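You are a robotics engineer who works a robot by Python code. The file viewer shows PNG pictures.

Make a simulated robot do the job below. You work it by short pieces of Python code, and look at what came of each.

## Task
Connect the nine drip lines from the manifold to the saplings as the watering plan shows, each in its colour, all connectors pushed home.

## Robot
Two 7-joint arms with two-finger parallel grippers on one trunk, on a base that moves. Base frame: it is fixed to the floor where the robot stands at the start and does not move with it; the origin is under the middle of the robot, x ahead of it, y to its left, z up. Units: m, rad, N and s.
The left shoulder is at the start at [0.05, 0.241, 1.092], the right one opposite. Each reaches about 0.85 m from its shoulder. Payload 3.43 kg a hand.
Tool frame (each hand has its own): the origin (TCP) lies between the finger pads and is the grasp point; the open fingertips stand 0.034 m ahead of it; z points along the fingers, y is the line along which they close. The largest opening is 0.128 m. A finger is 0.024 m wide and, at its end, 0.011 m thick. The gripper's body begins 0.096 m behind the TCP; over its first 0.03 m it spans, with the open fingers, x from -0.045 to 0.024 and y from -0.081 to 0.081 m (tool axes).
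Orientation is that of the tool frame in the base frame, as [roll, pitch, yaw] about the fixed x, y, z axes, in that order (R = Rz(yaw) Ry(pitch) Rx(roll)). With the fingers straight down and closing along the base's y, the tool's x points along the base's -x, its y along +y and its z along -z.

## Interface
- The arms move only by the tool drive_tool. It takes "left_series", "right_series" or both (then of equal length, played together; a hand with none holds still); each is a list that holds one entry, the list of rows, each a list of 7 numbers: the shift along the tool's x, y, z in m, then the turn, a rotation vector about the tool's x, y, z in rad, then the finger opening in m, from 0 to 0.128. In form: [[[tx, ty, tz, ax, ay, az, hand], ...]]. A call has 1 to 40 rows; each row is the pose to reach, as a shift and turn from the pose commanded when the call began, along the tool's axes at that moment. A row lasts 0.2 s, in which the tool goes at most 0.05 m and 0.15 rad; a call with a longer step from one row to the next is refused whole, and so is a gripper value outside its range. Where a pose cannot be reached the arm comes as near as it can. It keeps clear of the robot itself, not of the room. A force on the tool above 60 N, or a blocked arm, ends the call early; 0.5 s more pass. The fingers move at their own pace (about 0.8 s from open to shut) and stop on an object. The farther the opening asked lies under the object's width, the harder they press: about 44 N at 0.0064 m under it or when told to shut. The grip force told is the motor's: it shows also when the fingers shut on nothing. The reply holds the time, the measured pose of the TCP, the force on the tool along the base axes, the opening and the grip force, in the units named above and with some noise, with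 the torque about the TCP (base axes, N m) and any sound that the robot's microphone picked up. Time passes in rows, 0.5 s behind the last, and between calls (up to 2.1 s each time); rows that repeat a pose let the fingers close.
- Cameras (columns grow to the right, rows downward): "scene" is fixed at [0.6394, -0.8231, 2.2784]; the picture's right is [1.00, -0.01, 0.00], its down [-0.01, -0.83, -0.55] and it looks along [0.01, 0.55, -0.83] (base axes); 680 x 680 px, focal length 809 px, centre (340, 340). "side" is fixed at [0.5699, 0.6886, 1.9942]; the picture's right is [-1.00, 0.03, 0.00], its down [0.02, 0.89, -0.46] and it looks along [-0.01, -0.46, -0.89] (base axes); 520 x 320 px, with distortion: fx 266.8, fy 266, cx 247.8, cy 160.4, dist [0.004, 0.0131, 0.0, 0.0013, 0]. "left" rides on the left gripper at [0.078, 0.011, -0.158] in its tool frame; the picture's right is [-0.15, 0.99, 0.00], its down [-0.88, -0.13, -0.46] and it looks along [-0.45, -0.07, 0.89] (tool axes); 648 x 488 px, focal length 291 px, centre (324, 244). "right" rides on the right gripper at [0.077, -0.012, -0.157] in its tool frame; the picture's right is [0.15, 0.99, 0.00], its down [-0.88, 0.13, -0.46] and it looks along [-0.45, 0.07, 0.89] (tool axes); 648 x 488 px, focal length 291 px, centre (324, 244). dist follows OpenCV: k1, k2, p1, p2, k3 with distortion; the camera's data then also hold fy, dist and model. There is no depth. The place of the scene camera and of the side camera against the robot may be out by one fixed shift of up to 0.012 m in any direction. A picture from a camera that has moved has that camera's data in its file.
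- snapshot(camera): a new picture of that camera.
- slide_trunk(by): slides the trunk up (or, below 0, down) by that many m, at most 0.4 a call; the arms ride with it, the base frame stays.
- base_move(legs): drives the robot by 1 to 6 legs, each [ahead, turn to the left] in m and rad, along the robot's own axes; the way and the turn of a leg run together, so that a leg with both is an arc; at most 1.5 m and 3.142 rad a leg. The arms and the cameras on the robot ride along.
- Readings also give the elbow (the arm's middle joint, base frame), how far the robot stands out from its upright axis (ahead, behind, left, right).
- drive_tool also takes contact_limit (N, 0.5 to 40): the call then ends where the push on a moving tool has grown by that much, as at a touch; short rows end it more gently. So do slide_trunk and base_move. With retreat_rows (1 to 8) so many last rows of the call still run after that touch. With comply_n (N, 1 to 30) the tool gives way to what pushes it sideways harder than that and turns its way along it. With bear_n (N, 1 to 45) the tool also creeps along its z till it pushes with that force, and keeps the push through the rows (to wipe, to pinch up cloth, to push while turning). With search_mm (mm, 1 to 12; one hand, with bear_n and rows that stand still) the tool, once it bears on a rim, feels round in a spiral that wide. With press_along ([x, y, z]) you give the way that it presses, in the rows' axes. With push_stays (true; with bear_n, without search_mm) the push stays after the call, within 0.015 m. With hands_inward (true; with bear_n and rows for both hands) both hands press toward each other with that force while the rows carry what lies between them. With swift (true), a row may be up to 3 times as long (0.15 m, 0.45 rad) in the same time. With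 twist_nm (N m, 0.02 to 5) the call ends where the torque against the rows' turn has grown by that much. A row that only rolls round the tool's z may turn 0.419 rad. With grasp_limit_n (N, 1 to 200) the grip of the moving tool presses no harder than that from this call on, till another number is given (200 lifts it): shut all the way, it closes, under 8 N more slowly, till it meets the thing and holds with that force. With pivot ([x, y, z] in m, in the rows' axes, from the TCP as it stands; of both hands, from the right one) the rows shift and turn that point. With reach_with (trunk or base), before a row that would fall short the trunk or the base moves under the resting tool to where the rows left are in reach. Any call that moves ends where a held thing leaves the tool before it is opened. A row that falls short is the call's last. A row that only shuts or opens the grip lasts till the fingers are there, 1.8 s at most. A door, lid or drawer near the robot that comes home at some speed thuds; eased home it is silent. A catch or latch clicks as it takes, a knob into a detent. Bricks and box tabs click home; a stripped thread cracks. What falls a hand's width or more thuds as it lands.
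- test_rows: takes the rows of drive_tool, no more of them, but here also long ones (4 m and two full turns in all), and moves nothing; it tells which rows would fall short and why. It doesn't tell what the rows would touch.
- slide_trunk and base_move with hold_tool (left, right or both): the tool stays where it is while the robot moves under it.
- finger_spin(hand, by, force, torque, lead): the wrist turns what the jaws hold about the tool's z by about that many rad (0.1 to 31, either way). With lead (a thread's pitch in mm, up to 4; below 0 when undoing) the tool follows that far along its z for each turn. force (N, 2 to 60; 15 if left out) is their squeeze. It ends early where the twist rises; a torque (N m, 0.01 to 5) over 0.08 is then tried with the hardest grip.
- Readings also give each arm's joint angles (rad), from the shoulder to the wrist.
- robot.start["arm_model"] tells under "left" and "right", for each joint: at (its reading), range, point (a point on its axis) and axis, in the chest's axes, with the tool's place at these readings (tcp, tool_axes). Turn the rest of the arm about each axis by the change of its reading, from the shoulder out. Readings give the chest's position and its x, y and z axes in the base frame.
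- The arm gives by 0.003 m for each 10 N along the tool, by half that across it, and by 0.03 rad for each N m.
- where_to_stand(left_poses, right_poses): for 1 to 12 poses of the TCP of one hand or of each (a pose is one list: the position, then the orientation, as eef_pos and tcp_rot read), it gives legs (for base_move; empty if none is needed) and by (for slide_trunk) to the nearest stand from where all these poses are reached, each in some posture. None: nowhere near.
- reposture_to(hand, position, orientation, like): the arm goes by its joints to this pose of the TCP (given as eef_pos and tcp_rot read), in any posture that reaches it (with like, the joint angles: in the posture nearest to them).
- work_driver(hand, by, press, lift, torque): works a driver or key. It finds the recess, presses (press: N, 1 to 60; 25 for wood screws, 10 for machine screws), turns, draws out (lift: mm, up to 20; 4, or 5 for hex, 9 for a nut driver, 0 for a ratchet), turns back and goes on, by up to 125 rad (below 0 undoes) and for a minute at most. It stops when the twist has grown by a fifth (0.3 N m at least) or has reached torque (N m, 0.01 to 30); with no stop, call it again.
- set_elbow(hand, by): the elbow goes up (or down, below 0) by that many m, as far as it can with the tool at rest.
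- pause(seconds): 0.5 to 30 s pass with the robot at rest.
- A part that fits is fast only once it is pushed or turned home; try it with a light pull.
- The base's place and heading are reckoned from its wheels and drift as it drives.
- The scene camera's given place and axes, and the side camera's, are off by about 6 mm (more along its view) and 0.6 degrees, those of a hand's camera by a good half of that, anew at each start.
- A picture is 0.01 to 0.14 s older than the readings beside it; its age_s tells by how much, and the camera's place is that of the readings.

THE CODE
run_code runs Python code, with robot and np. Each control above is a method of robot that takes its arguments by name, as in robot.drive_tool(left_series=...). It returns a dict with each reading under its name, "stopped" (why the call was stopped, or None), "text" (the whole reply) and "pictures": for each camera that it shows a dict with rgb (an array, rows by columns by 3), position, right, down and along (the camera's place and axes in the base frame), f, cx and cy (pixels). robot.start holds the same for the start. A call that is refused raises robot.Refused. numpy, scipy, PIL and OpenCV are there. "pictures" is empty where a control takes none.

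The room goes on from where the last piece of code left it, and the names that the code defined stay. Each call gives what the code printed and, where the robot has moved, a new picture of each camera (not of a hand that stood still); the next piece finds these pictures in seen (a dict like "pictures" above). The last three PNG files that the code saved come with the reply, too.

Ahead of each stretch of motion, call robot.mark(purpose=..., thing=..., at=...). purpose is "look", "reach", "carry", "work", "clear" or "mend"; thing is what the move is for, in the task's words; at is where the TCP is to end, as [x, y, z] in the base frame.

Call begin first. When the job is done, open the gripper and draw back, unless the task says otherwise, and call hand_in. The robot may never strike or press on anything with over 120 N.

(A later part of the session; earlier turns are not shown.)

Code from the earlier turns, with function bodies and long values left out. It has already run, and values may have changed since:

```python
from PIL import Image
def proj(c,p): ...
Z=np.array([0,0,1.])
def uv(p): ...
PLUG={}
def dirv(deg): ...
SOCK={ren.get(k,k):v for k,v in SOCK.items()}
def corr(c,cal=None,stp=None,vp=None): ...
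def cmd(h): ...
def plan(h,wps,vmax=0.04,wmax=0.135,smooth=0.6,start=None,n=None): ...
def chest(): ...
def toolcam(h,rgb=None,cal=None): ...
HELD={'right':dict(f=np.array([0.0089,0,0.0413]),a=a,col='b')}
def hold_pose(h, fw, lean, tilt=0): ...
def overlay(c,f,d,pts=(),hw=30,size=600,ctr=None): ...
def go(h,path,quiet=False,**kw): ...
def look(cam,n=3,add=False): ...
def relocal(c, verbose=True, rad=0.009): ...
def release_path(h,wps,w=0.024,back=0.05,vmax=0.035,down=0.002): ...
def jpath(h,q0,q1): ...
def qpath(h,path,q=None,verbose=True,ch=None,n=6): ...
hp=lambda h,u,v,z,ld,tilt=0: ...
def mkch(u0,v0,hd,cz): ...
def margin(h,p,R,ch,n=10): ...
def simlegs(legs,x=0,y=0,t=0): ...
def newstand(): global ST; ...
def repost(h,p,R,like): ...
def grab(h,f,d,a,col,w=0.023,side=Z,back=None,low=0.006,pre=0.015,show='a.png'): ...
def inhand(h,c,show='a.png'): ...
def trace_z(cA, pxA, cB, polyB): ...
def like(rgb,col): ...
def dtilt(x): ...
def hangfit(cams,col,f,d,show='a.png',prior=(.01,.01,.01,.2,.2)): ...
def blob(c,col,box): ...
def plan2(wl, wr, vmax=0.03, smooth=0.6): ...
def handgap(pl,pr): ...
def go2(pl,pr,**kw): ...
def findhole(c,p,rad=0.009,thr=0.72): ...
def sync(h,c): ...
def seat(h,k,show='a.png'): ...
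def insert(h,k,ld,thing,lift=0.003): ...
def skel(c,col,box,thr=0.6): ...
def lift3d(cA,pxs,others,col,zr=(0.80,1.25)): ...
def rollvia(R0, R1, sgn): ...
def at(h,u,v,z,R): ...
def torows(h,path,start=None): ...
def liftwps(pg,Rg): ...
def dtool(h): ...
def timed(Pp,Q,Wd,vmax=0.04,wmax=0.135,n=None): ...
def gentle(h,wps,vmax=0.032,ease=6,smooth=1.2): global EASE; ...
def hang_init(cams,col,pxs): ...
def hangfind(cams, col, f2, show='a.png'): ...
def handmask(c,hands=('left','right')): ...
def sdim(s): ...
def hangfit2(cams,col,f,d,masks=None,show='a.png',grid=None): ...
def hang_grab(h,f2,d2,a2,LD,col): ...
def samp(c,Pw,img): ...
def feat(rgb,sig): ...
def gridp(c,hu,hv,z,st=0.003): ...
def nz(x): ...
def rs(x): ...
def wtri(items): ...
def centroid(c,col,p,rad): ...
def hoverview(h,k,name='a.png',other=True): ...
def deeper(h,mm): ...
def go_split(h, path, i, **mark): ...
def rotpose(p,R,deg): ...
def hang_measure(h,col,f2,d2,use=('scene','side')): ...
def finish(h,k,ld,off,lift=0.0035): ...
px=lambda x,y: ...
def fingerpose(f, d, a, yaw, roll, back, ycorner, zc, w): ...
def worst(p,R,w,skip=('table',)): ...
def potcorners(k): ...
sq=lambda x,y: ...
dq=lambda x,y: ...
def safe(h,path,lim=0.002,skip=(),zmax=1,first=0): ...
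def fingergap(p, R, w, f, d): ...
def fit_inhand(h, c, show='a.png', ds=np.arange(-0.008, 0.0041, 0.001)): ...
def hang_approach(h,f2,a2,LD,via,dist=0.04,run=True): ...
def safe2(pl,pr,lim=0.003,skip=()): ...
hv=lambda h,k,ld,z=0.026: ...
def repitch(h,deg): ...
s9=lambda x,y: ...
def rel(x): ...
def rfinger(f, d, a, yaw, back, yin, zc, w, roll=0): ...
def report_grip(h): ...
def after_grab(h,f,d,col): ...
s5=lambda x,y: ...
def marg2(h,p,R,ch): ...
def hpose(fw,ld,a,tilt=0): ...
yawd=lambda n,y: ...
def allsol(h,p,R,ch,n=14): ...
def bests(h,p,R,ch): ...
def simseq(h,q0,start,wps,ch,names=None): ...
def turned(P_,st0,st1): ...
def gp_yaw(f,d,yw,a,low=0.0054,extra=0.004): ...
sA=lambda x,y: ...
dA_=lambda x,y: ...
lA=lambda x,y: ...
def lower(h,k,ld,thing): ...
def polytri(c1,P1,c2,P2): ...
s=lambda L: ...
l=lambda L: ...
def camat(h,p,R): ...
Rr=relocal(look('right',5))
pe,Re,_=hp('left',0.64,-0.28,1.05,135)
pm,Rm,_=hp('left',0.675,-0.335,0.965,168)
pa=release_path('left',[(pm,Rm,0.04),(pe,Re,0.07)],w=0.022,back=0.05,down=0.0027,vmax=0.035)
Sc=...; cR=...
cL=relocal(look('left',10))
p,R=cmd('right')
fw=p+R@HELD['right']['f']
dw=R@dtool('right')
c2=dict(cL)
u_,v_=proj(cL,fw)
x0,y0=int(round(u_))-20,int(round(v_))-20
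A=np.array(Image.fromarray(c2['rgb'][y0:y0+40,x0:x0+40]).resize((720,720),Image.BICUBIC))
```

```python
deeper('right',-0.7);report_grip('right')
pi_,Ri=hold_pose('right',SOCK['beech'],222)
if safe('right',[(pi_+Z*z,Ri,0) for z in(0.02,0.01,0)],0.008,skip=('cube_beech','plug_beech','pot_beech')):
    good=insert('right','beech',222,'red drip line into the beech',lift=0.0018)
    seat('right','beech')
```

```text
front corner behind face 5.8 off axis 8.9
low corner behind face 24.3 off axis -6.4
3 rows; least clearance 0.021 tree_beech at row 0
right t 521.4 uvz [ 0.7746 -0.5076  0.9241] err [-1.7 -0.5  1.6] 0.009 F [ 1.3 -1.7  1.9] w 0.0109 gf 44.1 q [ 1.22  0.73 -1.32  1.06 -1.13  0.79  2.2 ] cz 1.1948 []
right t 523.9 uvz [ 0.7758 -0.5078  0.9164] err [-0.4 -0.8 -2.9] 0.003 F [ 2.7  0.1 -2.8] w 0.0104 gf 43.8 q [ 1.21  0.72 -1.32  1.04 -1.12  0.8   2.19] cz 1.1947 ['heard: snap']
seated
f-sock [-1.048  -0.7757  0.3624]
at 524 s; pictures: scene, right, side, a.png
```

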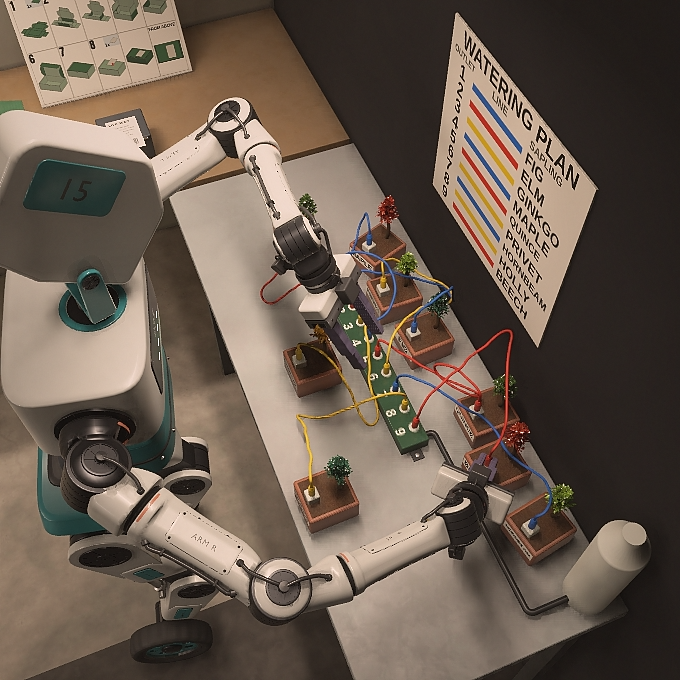

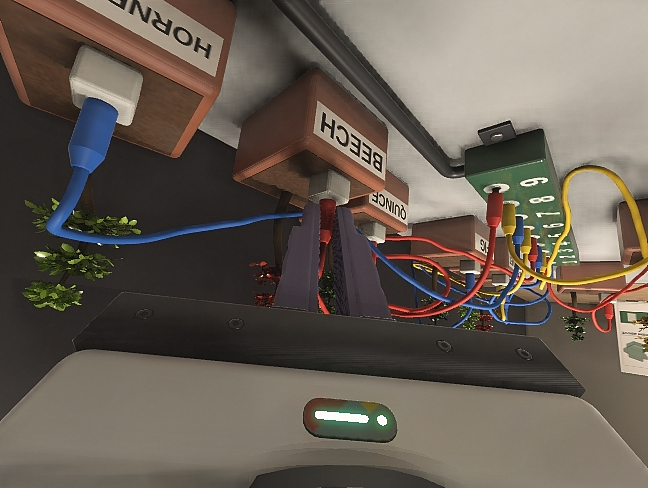

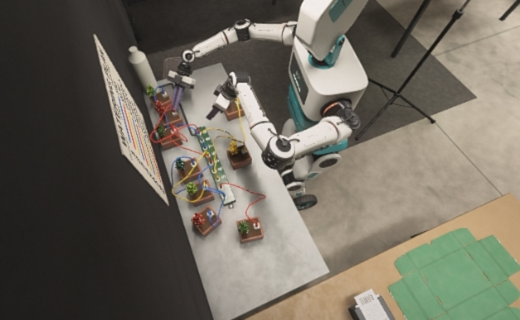

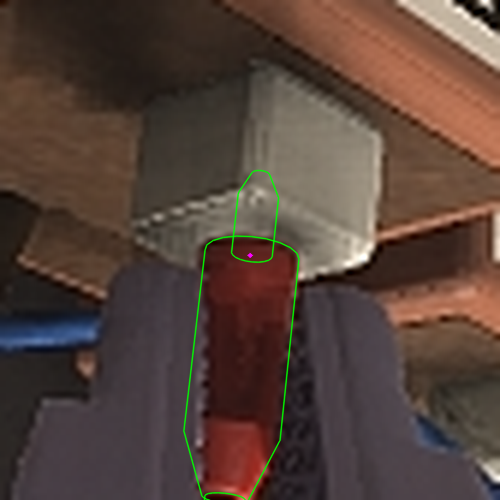

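```python
p0,R0=cmd('right')
pr=release_path('right',[(*hp('right',0.68,-0.575,1.01,226)[:2],0.05),(*hp('right',0.58,-0.62,1.09,232)[:2],0.08)],w=0.022,back=0.055,down=0.002,vmax=0.033)
for p,R,w in pr: print(worst(p,R,w,skip=('table','cube_beech','plug_beech')),end=' | ')
qpath('right',pr,n=4)
for (u,v,z,ld) in [(0.52,-0.02,1.10,150),(0.55,0.05,1.10,160),(0.55,0.10,1.12,150),(0.55,0.12,1.10,170)]:
    pe,Re,_=hp('left',u,v,z,ld)
    pl=plan('left',[(pe,Re,0.08)],n=len(pr)-2);print((u,v,z,ld),len(pl),max(np.linalg.norm(a[0]-b[0]) for a,b in zip(pl,pl[1:])));qpath('left',pl,n=3)
    cam=camat('left',pe,Re);print({k:proj(cam,SOCK[k]).round(0).tolist() for k in('m1','m5','elm','maple','privet','fig','ginkgo')})
```

```text
0.030 pot_beech [ 0.009 -0.014  0.031] | 0.030 pot_beech [ 0.009 -0.014  0.031] | 0.033 tree_beech [-0.009 -0.019  0.031] | 0.048 tree_beech [-0.009 -0.019  0.031] | 0.070 tree_beech [-0.009 -0.021  0.031] | 0.087 plug_hornbeam [ 0.009 -0.024  0.031] | 0.097 plug_hornbeam [ 0.009 -0.028  0.031] | 0.115 plug_hornbeam [ 0.009 -0.031  0.031] | 0.137 plug_hornbeam [ 0.009 -0.034  0.031] | 0.162 tree_holly [0.009 0.037 0.031] | 0.167 tree_holly [0.009 0.041 0.031] | 0.177 tree_holly [0.009 0.044 0.031] | 0.189 tree_holly [0.009 0.047 0.031] | 0.195 tree_holly [0.009 0.048 0.031] | [[ 0.    1.21  0.71 -1.33  1.03 -1.12  0.79  2.19  0.    0.16]
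 [ 4.    1.27  0.92 -1.34  1.23 -1.09  0.86  2.23  0.    0.2 ]
 [ 8.    1.38  1.17 -1.29  1.39 -0.99  1.08  2.2   0.    0.28]
 [13.    1.51  1.38 -1.23  1.43 -0.87  1.38  2.12  0.    0.32]] maxerr 0.0 minclear 0.157
(0.52, -0.02, 1.1, 150) 12 0.027215521921302076
[[ 0.    1.87  0.45 -1.58  1.88  1.48 -1.28  0.9   0.    0.15]
 [ 5.    1.97  0.82 -1.49  2.29  1.58 -1.41  1.05  0.    0.08]
 [11.    2.18  1.27 -1.42  2.48  1.89 -1.56  0.95  0.01  0.05]] maxerr 0.012 minclear 0.047
{'m1': [409.0, 128.0], 'm5': [320.0, 183.0], 'elm': [562.0, 3.0], 'maple': [478.0, 160.0], 'privet': [402.0, 189.0], 'fig': [345.0, 223.0], 'ginkgo': [263.0, 136.0]}
(0.55, 0.05, 1.1, 160) 12 0.03210916798674434
[[ 0.    1.87  0.46 -1.58  1.88  1.48 -1.28  0.91  0.    0.15]
 [ 5.    1.98  0.93 -1.5   2.3   1.58 -1.44  1.05  0.    0.08]
 [11.    2.07  1.49 -1.33  2.48  1.8  -1.65  0.88  0.    0.09]] maxerr 0.0 minclear 0.076
{'m1': [346.0, 147.0], 'm5': [259.0, 188.0], 'elm': [473.0, 60.0], 'maple': [406.0, 185.0], 'privet': [336.0, 203.0], 'fig': [281.0, 230.0], 'ginkgo': [195.0, 133.0]}
(0.55, 0.1, 1.12, 150) 12 0.03714342486947279
[[ 0.    1.87  0.47 -1.57  1.89  1.48 -1.28  0.89  0.    0.15]
 [ 5.    1.97  1.05 -1.46  2.3   1.65 -1.43  0.84  0.    0.1 ]
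 [11.    2.01  1.67 -1.23  2.34  1.91 -1.68  0.42  0.    0.13]] maxerr 0.0 minclear 0.097
{'m1': [337.0, 149.0], 'm5': [265.0, 196.0], 'elm': [434.0, 51.0], 'maple': [400.0, 177.0], 'privet': [336.0, 203.0], 'fig': [291.0, 233.0], 'ginkgo': [197.0, 158.0]}
(0.55, 0.12, 1.1, 170) 12 0.03816753395948977
[[ 0.    1.88  0.47 -1.58  1.89  1.48 -1.29  0.91  0.    0.15]
 [ 5.    2.    1.03 -1.51  2.34  1.59 -1.47  1.07  0.    0.08]
 [11.    2.04  1.68 -1.28  2.45  1.76 -1.74  0.81  0.    0.12]] maxerr 0.0 minclear 0.08
{'m1': [291.0, 162.0], 'm5': [202.0, 190.0], 'elm': [404.0, 106.0], 'maple': [344.0, 205.0], 'privet': [278.0, 215.0], 'fig': [222.0, 234.0], 'ginkgo': [132.0, 130.0]}
at 524 s; pictures: none, as the robot has not moved
```

```python
pe,Re,_=hp('left',0.55,0.10,1.12,150)
pl=plan('left',[(pe,Re,0.08)],n=len(pr))
print(len(pl),len(pr))
if safe('left',pl,0.03) and safe('right',pr,0.01,skip=('cube_beech','plug_beech')):
    robot.mark(purpose='clear',thing='red drip line at the beech; both hands draw back',at=pr[-1][0].tolist())
    r=go2(pl,pr)
    Sc=corr(look('scene',10));Lc=corr(look('left',8));Rr=corr(look('right',8))
    Image.fromarray(np.clip(Sc['rgb'],0,255).astype(np.uint8)[180:590,240:610]).resize((1480,1640),Image.BICUBIC).save('a.png')
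```

```text
14 14
14 rows; least clearance 0.071 tree_ginkgo at row 3
14 rows; least clearance 0.030 pot_beech at row 0
left t 527.3 uvz [0.5319 0.1094 1.1592] err [-1.9  0.   0.4] F [-0.5 -0.4 -0.7] w 0.0798 q [ 2.1   1.67 -1.29  2.34  1.91 -1.7   0.42]
right t 527.3 uvz [ 0.562  -0.6431  1.1276] err [-1.5 -1.2  0.8] F [ 0.2  0.2 -0.8] w 0.0802 q [ 1.46  1.37 -1.16  1.43 -0.88  1.41  2.13]
[]
at 527 s; pictures: scene, right, left, side, a.png
```

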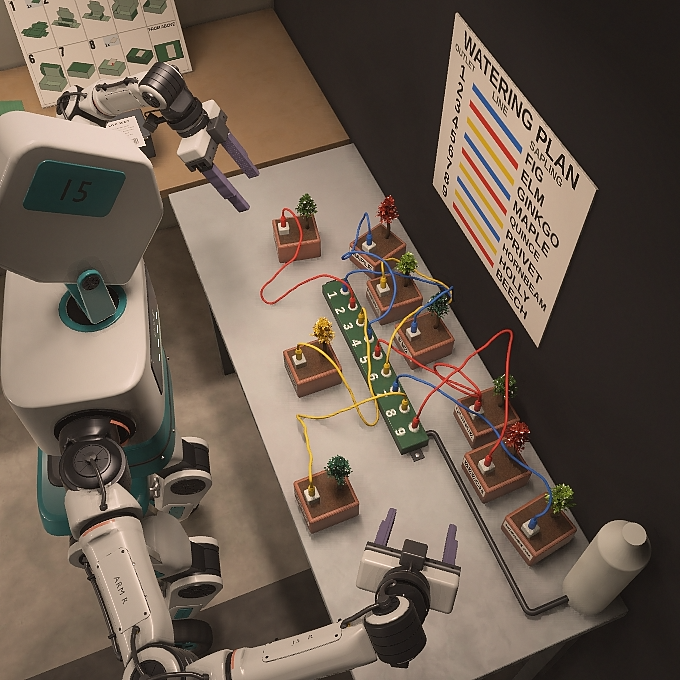

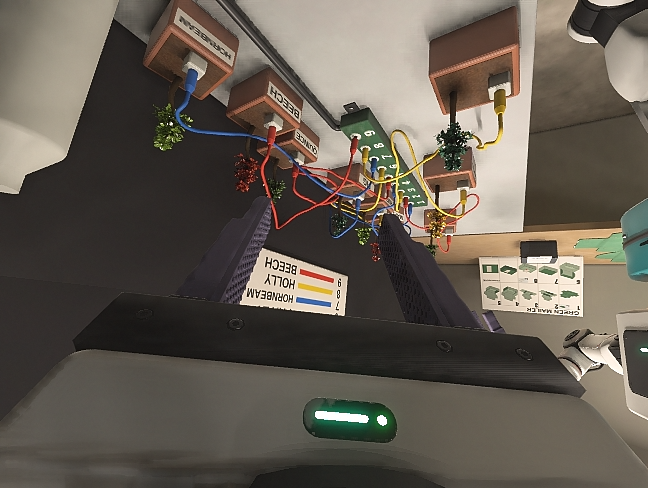

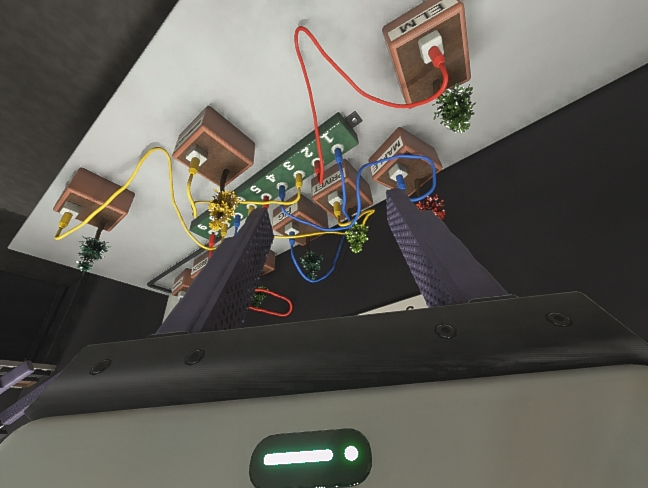

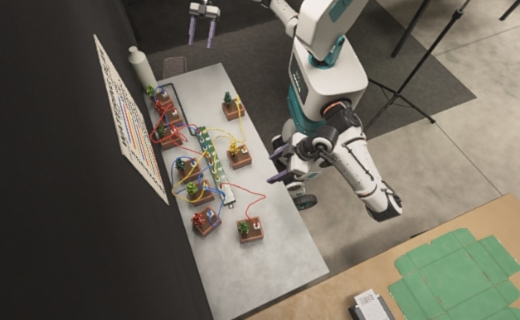

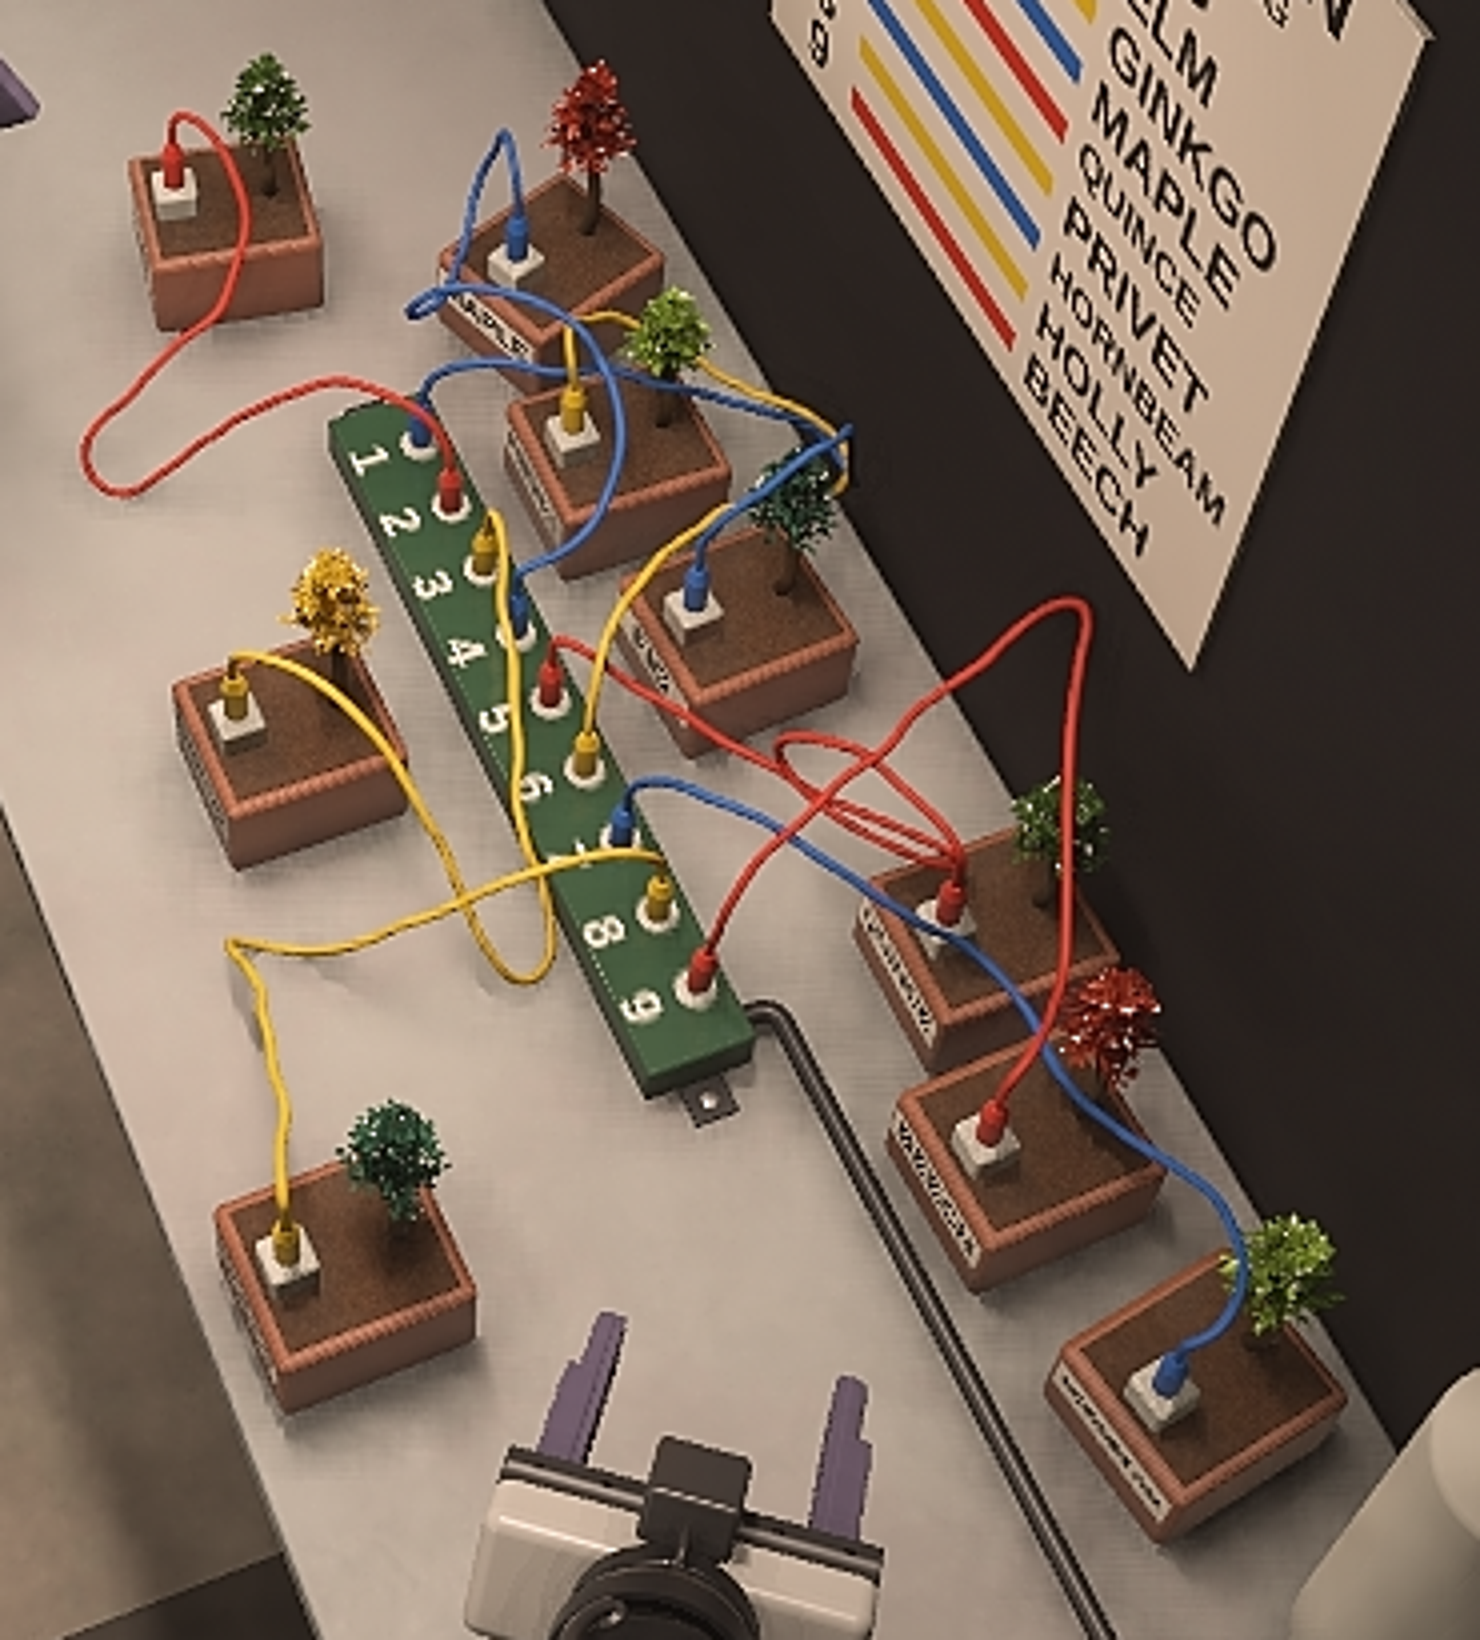

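```python
from PIL import ImageDraw
print(PLUG)
def tile(c,k,size=240):
    f=SOCK[k];m=f+Z*0.012;dist=np.linalg.norm(m-c['position']);hw=max(8,int(0.03*c['f']/dist))
    u_,v_=proj(c,m);H,Wd=c['rgb'].shape[:2]
    if not(hw<u_<Wd-hw and hw<v_<H-hw): im=Image.new('RGB',(size,size))
    else: im=Image.fromarray(overlay(c,f,-Z,[],hw=hw,size=size,ctr=m))
    ImageDraw.Draw(im).text((4,4),k+' '+c['name'],fill=(255,255,255));return np.array(im)
ks=['m%d'%i for i in range(1,10)]+['fig','elm','ginkgo','maple','quince','privet','hornbeam','holly','beech']
Image.fromarray(np.vstack([np.hstack([tile(Sc,k) for k in ks[i:i+6]]) for i in(0,6,12)])).save('a.png')
T=[tile(Lc,k) for k in['m1','m2','m3','m4','m5','fig','elm','ginkgo','maple','privet','holly']]+[tile(Rr,k) for k in['m6','m7','m8','m9','hornbeam','beech','holly']]
Image.fromarray(np.vstack([np.hstack(T[i:i+6]) for i in(0,6,12)])).save('b.png')
S0=robot.start['pictures']['scene']['rgb'];S1=np.clip(Sc['rgb'],0,255).astype(np.uint8)
g0=S0.mean(2);g1=S1.mean(2);g0=g0*g1.mean()/g0.mean()
Image.fromarray(np.clip(np.dstack([g0,g1,g1]),0,255).astype(np.uint8)[150:660,220:680]).resize((1380,1530),Image.BICUBIC).save('c.png')
```

```text
{'m1': 'b', 'fig': 'b', 'm5': 'r', 'quince': 'r', 'm6': 'y', 'privet': 'y', 'm4': 'b', 'maple': 'b', 'm3': 'y', 'ginkgo': 'y', 'm2': 'r', 'elm': 'r', 'm7': 'b', 'hornbeam': 'b', 'm8': 'y', 'holly': 'y', 'm9': 'r', 'beech': 'r'}
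at 527 s; pictures: a.png, b.png, c.png
```

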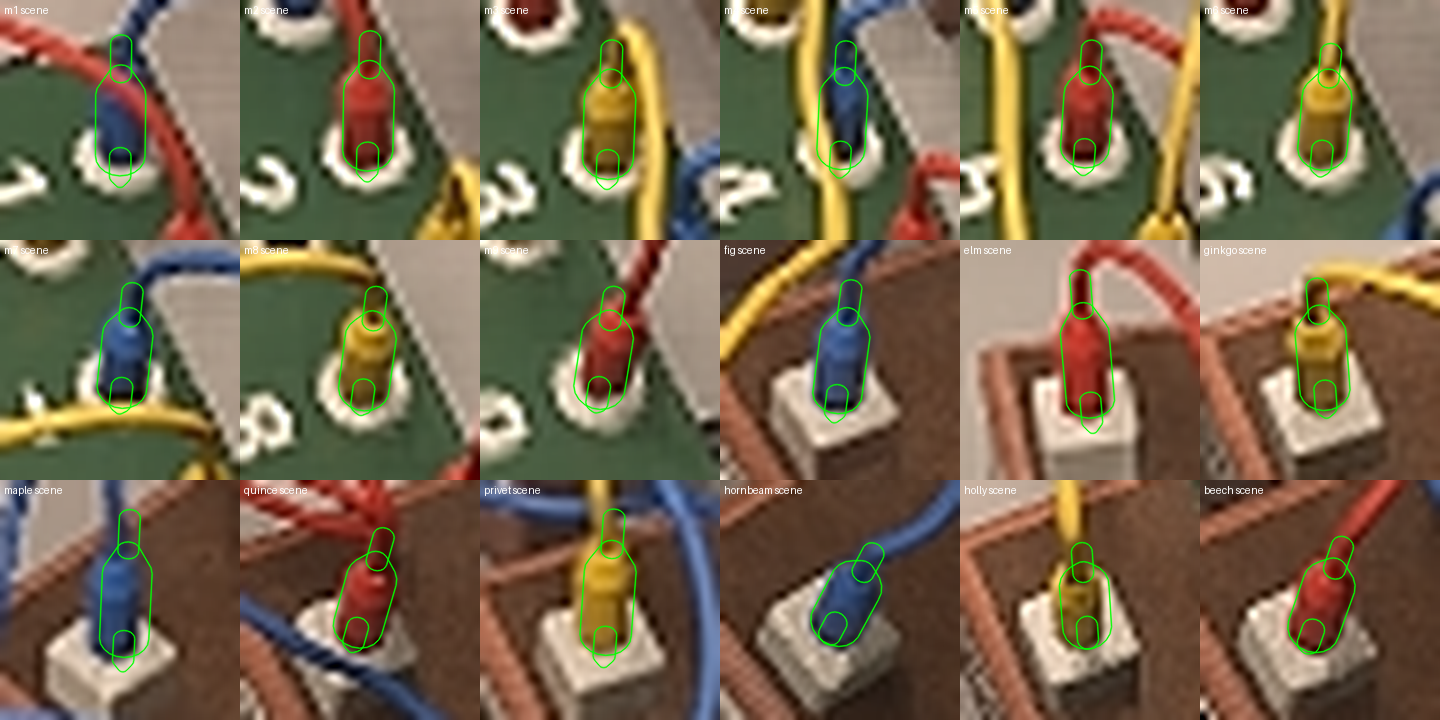

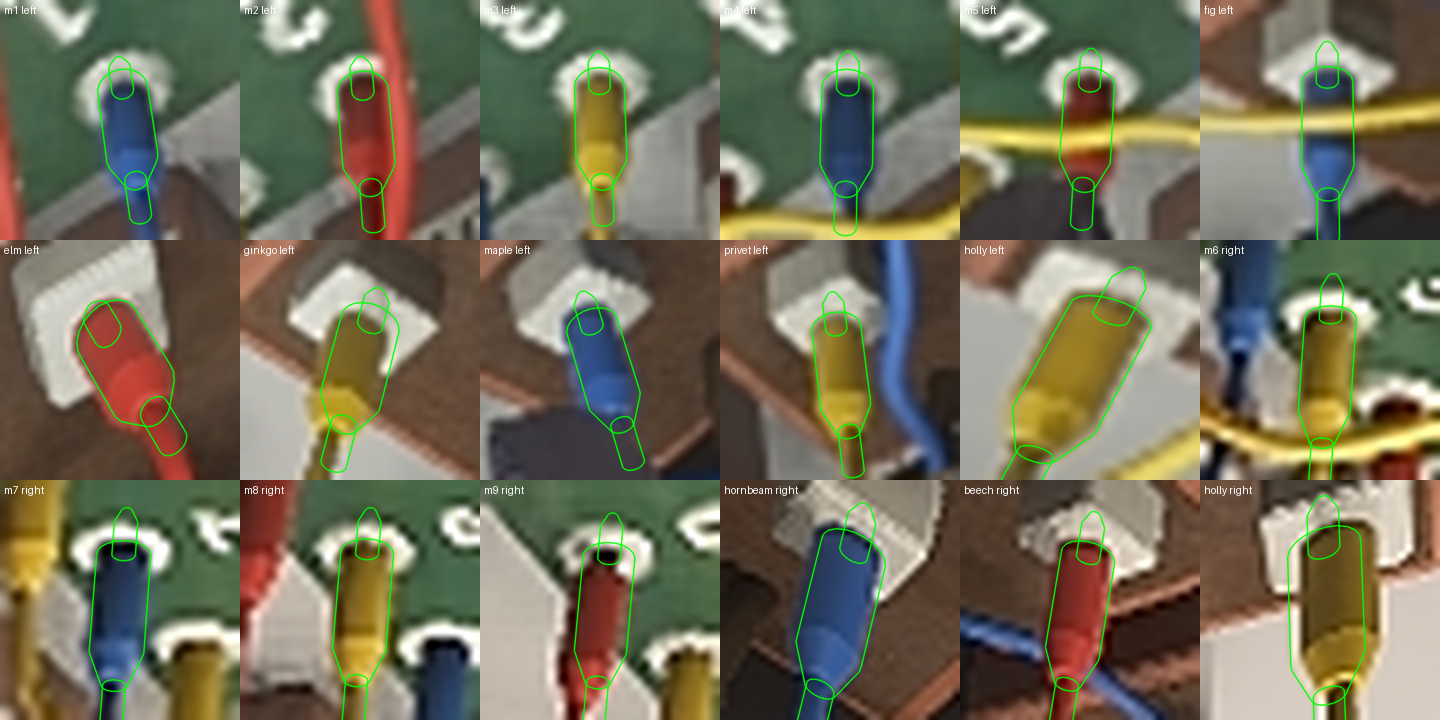

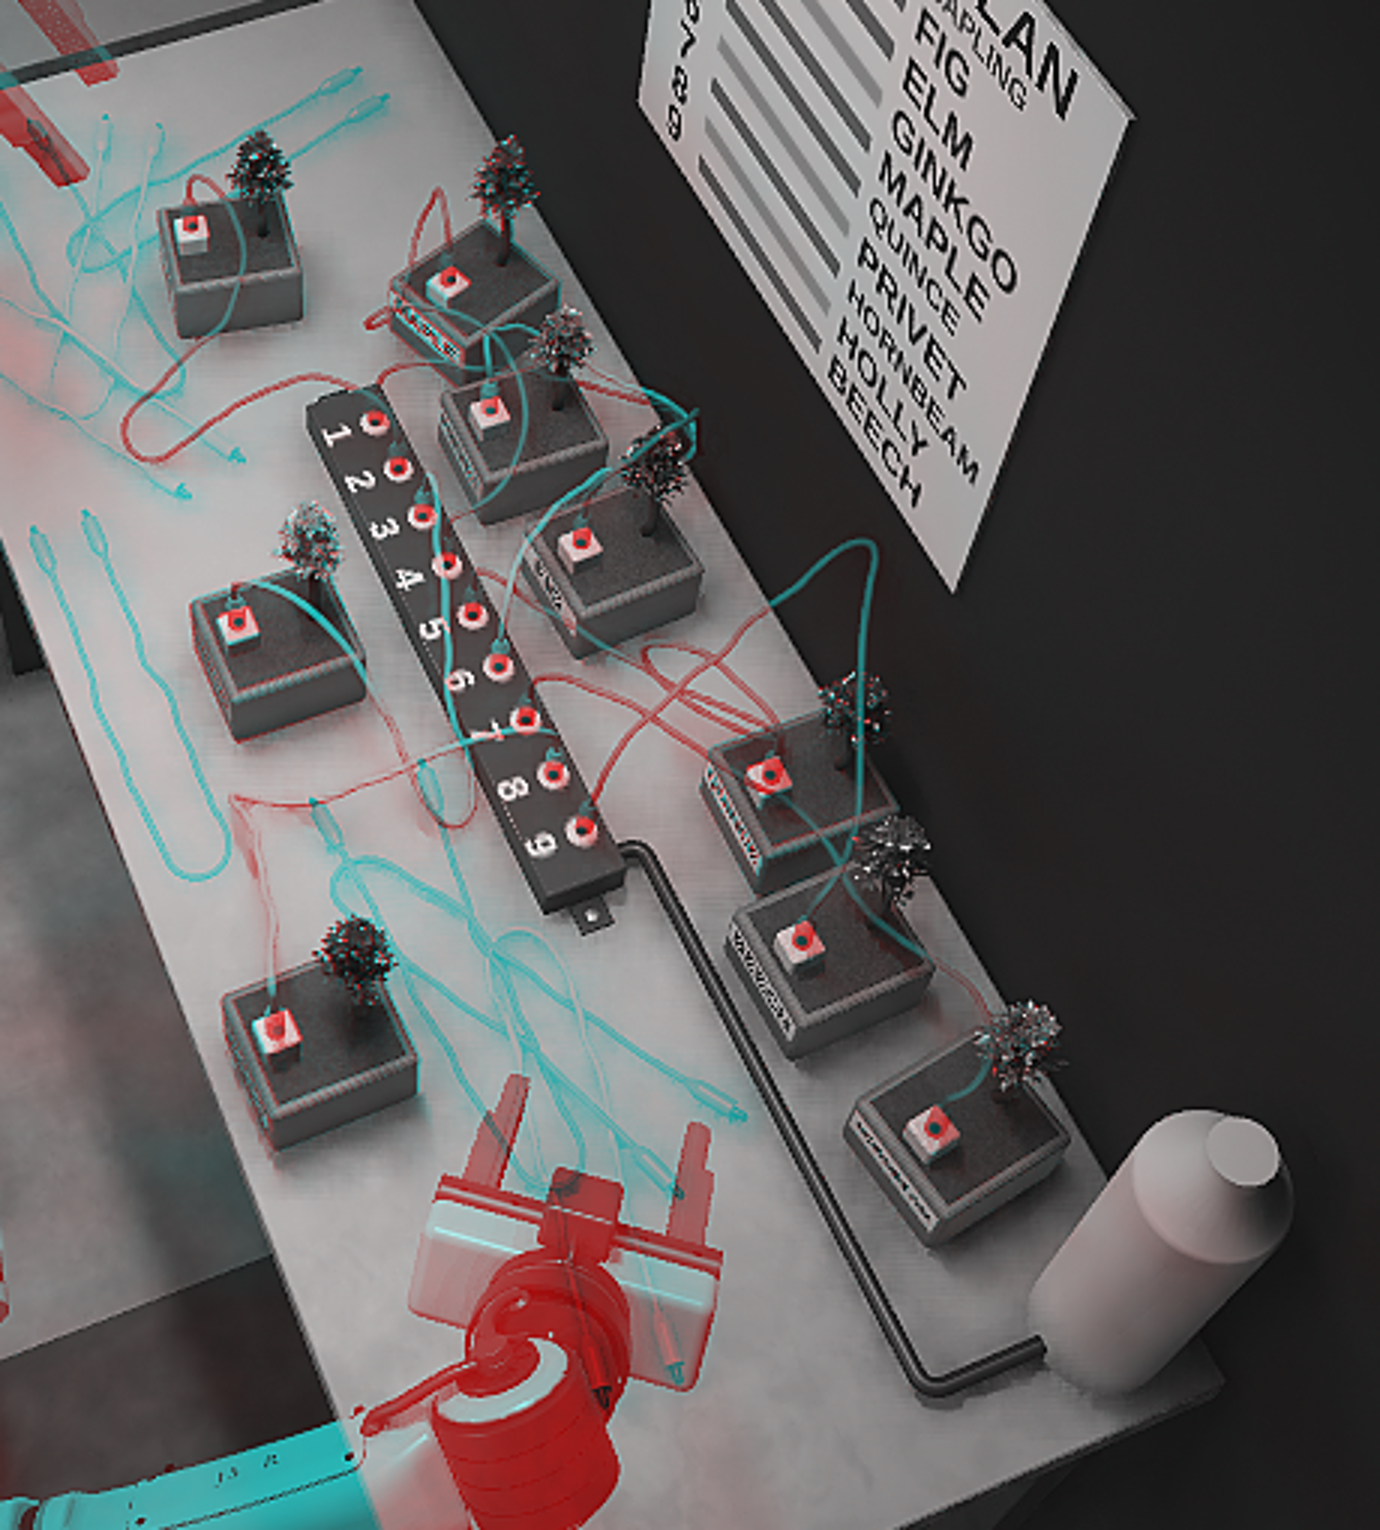

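```python
def big(c,k,hwm=0.03,size=480,ov=True,gam=0.8):
    f=SOCK[k];m=f+Z*0.012;dist=np.linalg.norm(m-c['position']);hw=max(8,int(hwm*c['f']/dist))
    c2=dict(c);c2['rgb']=np.clip(255*(np.clip(c['rgb'],0,255)/255.)**gam,0,255).astype(np.uint8)
    if ov: return overlay(c2,f,-Z,[],hw=hw,size=size,ctr=m)
    u_,v_=proj(c,m);x0,y0=int(round(u_))-hw,int(round(v_))-hw
    return np.array(Image.fromarray(c2['rgb'][y0:y0+2*hw,x0:x0+2*hw]).resize((size,size),Image.BICUBIC))
Rr=corr(look('right',16));Sc=corr(look('scene',16))
Image.fromarray(np.vstack([np.hstack([big(c,'m9',ov=o) for c in(cR,cL,Rr,Sc)]) for o in(False,True)])).save('a.png')
Image.fromarray(np.vstack([np.hstack([big(c,'m8',ov=o) for c in(cR,cL,Rr,Sc)]) for o in(False,True)])).save('b.png')
```

```text
at 527 s; pictures: a.png, b.png
```

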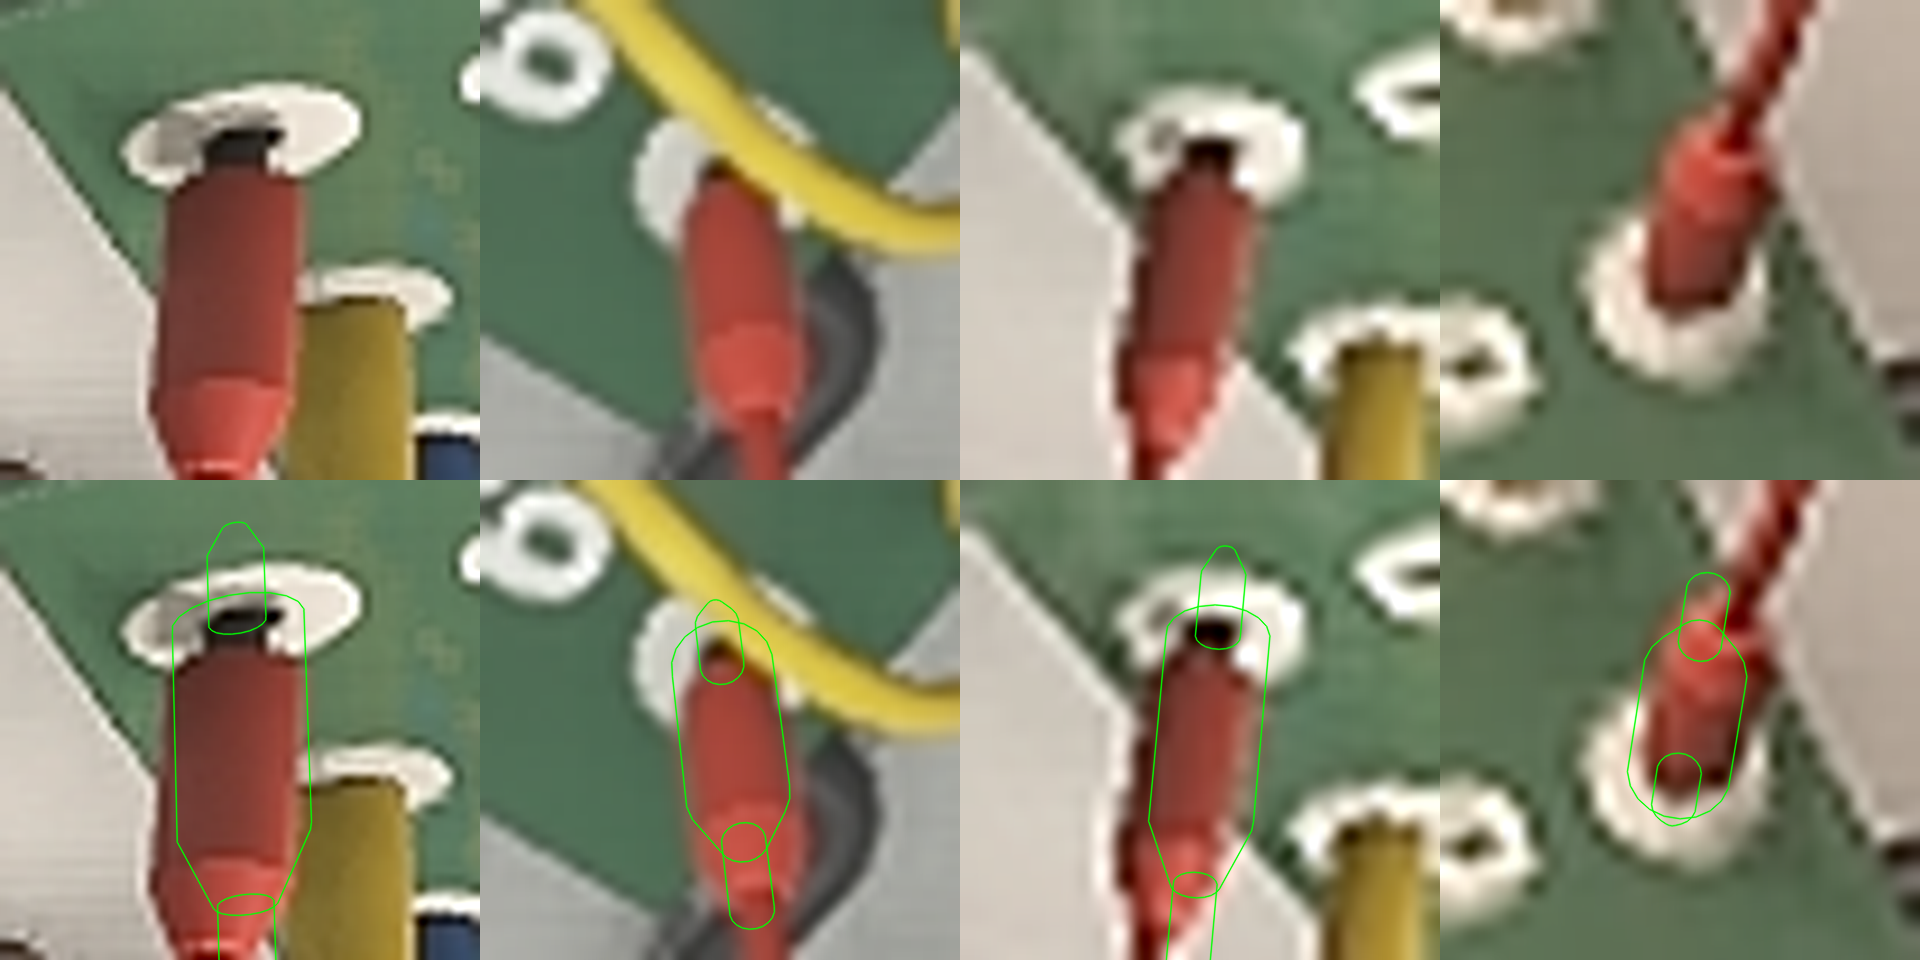

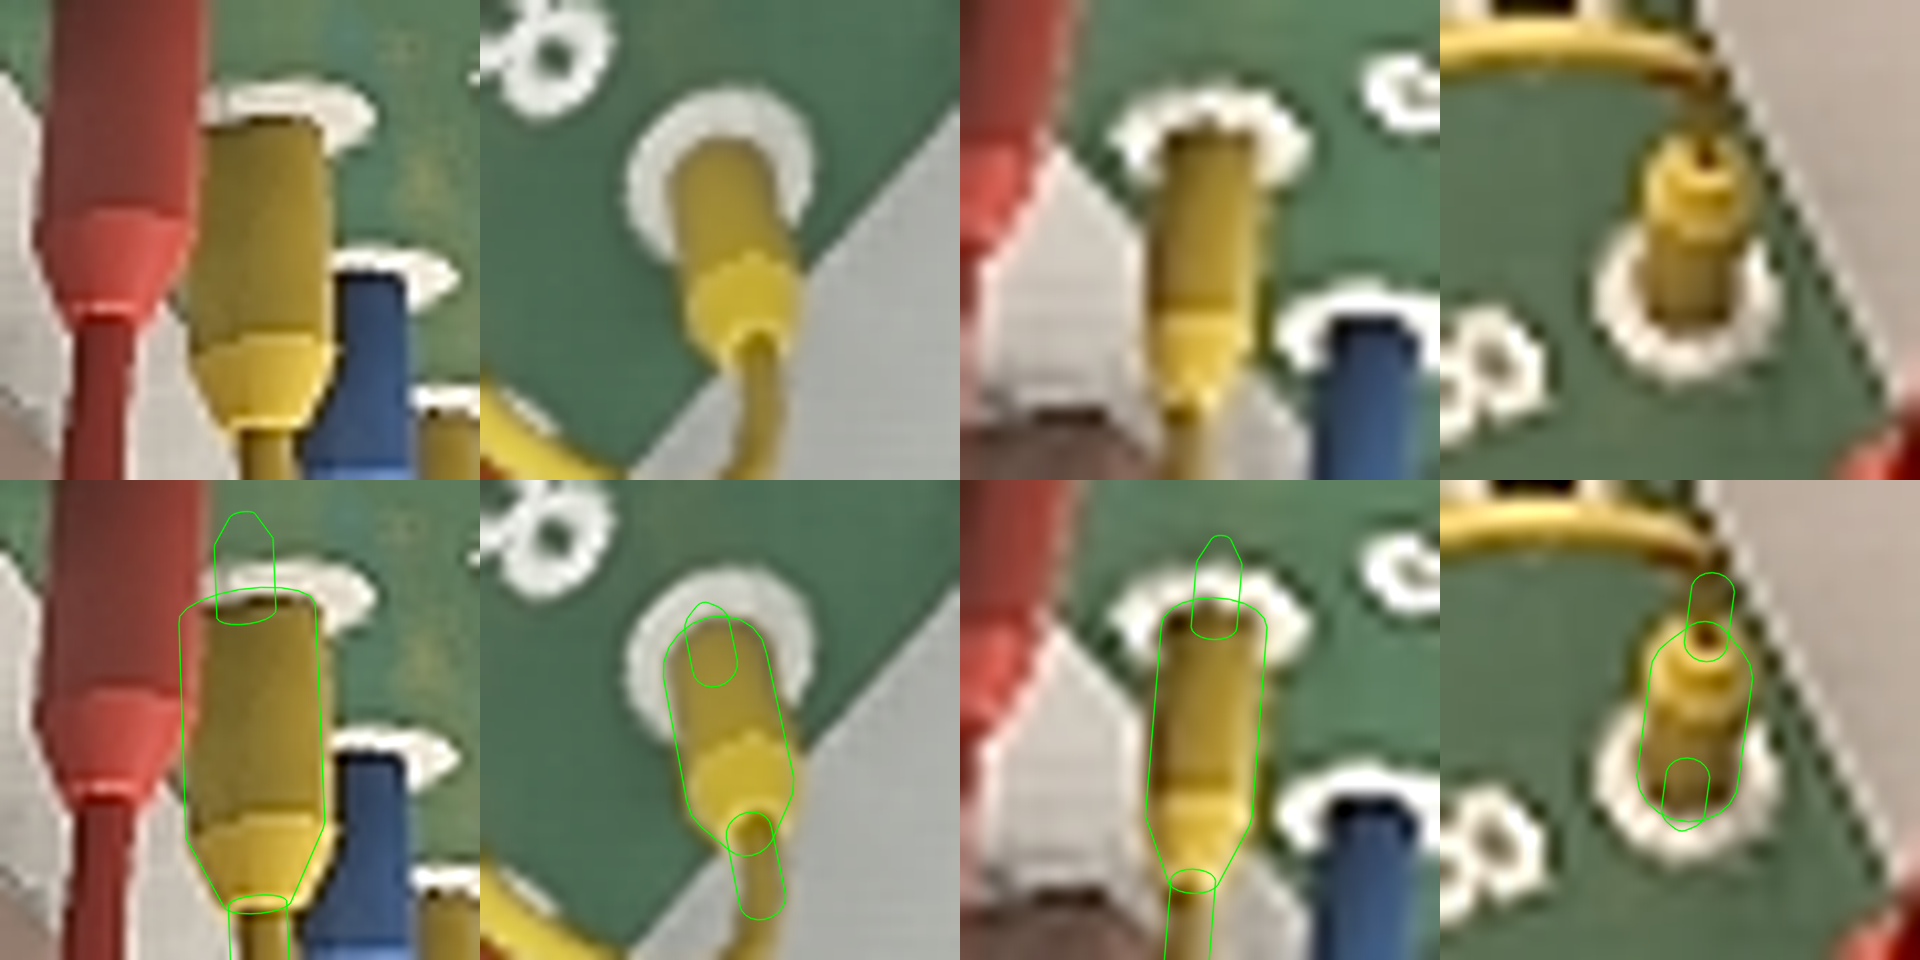

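```python
Lc=corr(look('left',16))
def lab(A,t):
    im=Image.fromarray(A);ImageDraw.Draw(im).text((4,4),t,fill=(255,255,255));return np.array(im)
Image.fromarray(np.vstack([np.hstack([lab(big(Lc,k,ov=o,size=380,gam=0.65),k) for k in('m1','m2','m3','m4','m5')]) for o in(False,True)])).save('a.png')
Image.fromarray(np.vstack([np.hstack([lab(big(Lc,k,ov=o,size=380,gam=0.65),k) for k in('fig','elm','ginkgo','maple','privet')]) for o in(False,True)])).save('b.png')
Image.fromarray(np.vstack([np.hstack([lab(big(c,k,ov=o,size=380,gam=0.65),k) for c,k in((cL,'m6'),(cL,'m7'),(Rr,'m7'),(cR,'quince'),(Rr,'beech'))]) for o in(False,True)])).save('c.png')
```

```text
at 527 s; pictures: a.png, b.png, c.png
```

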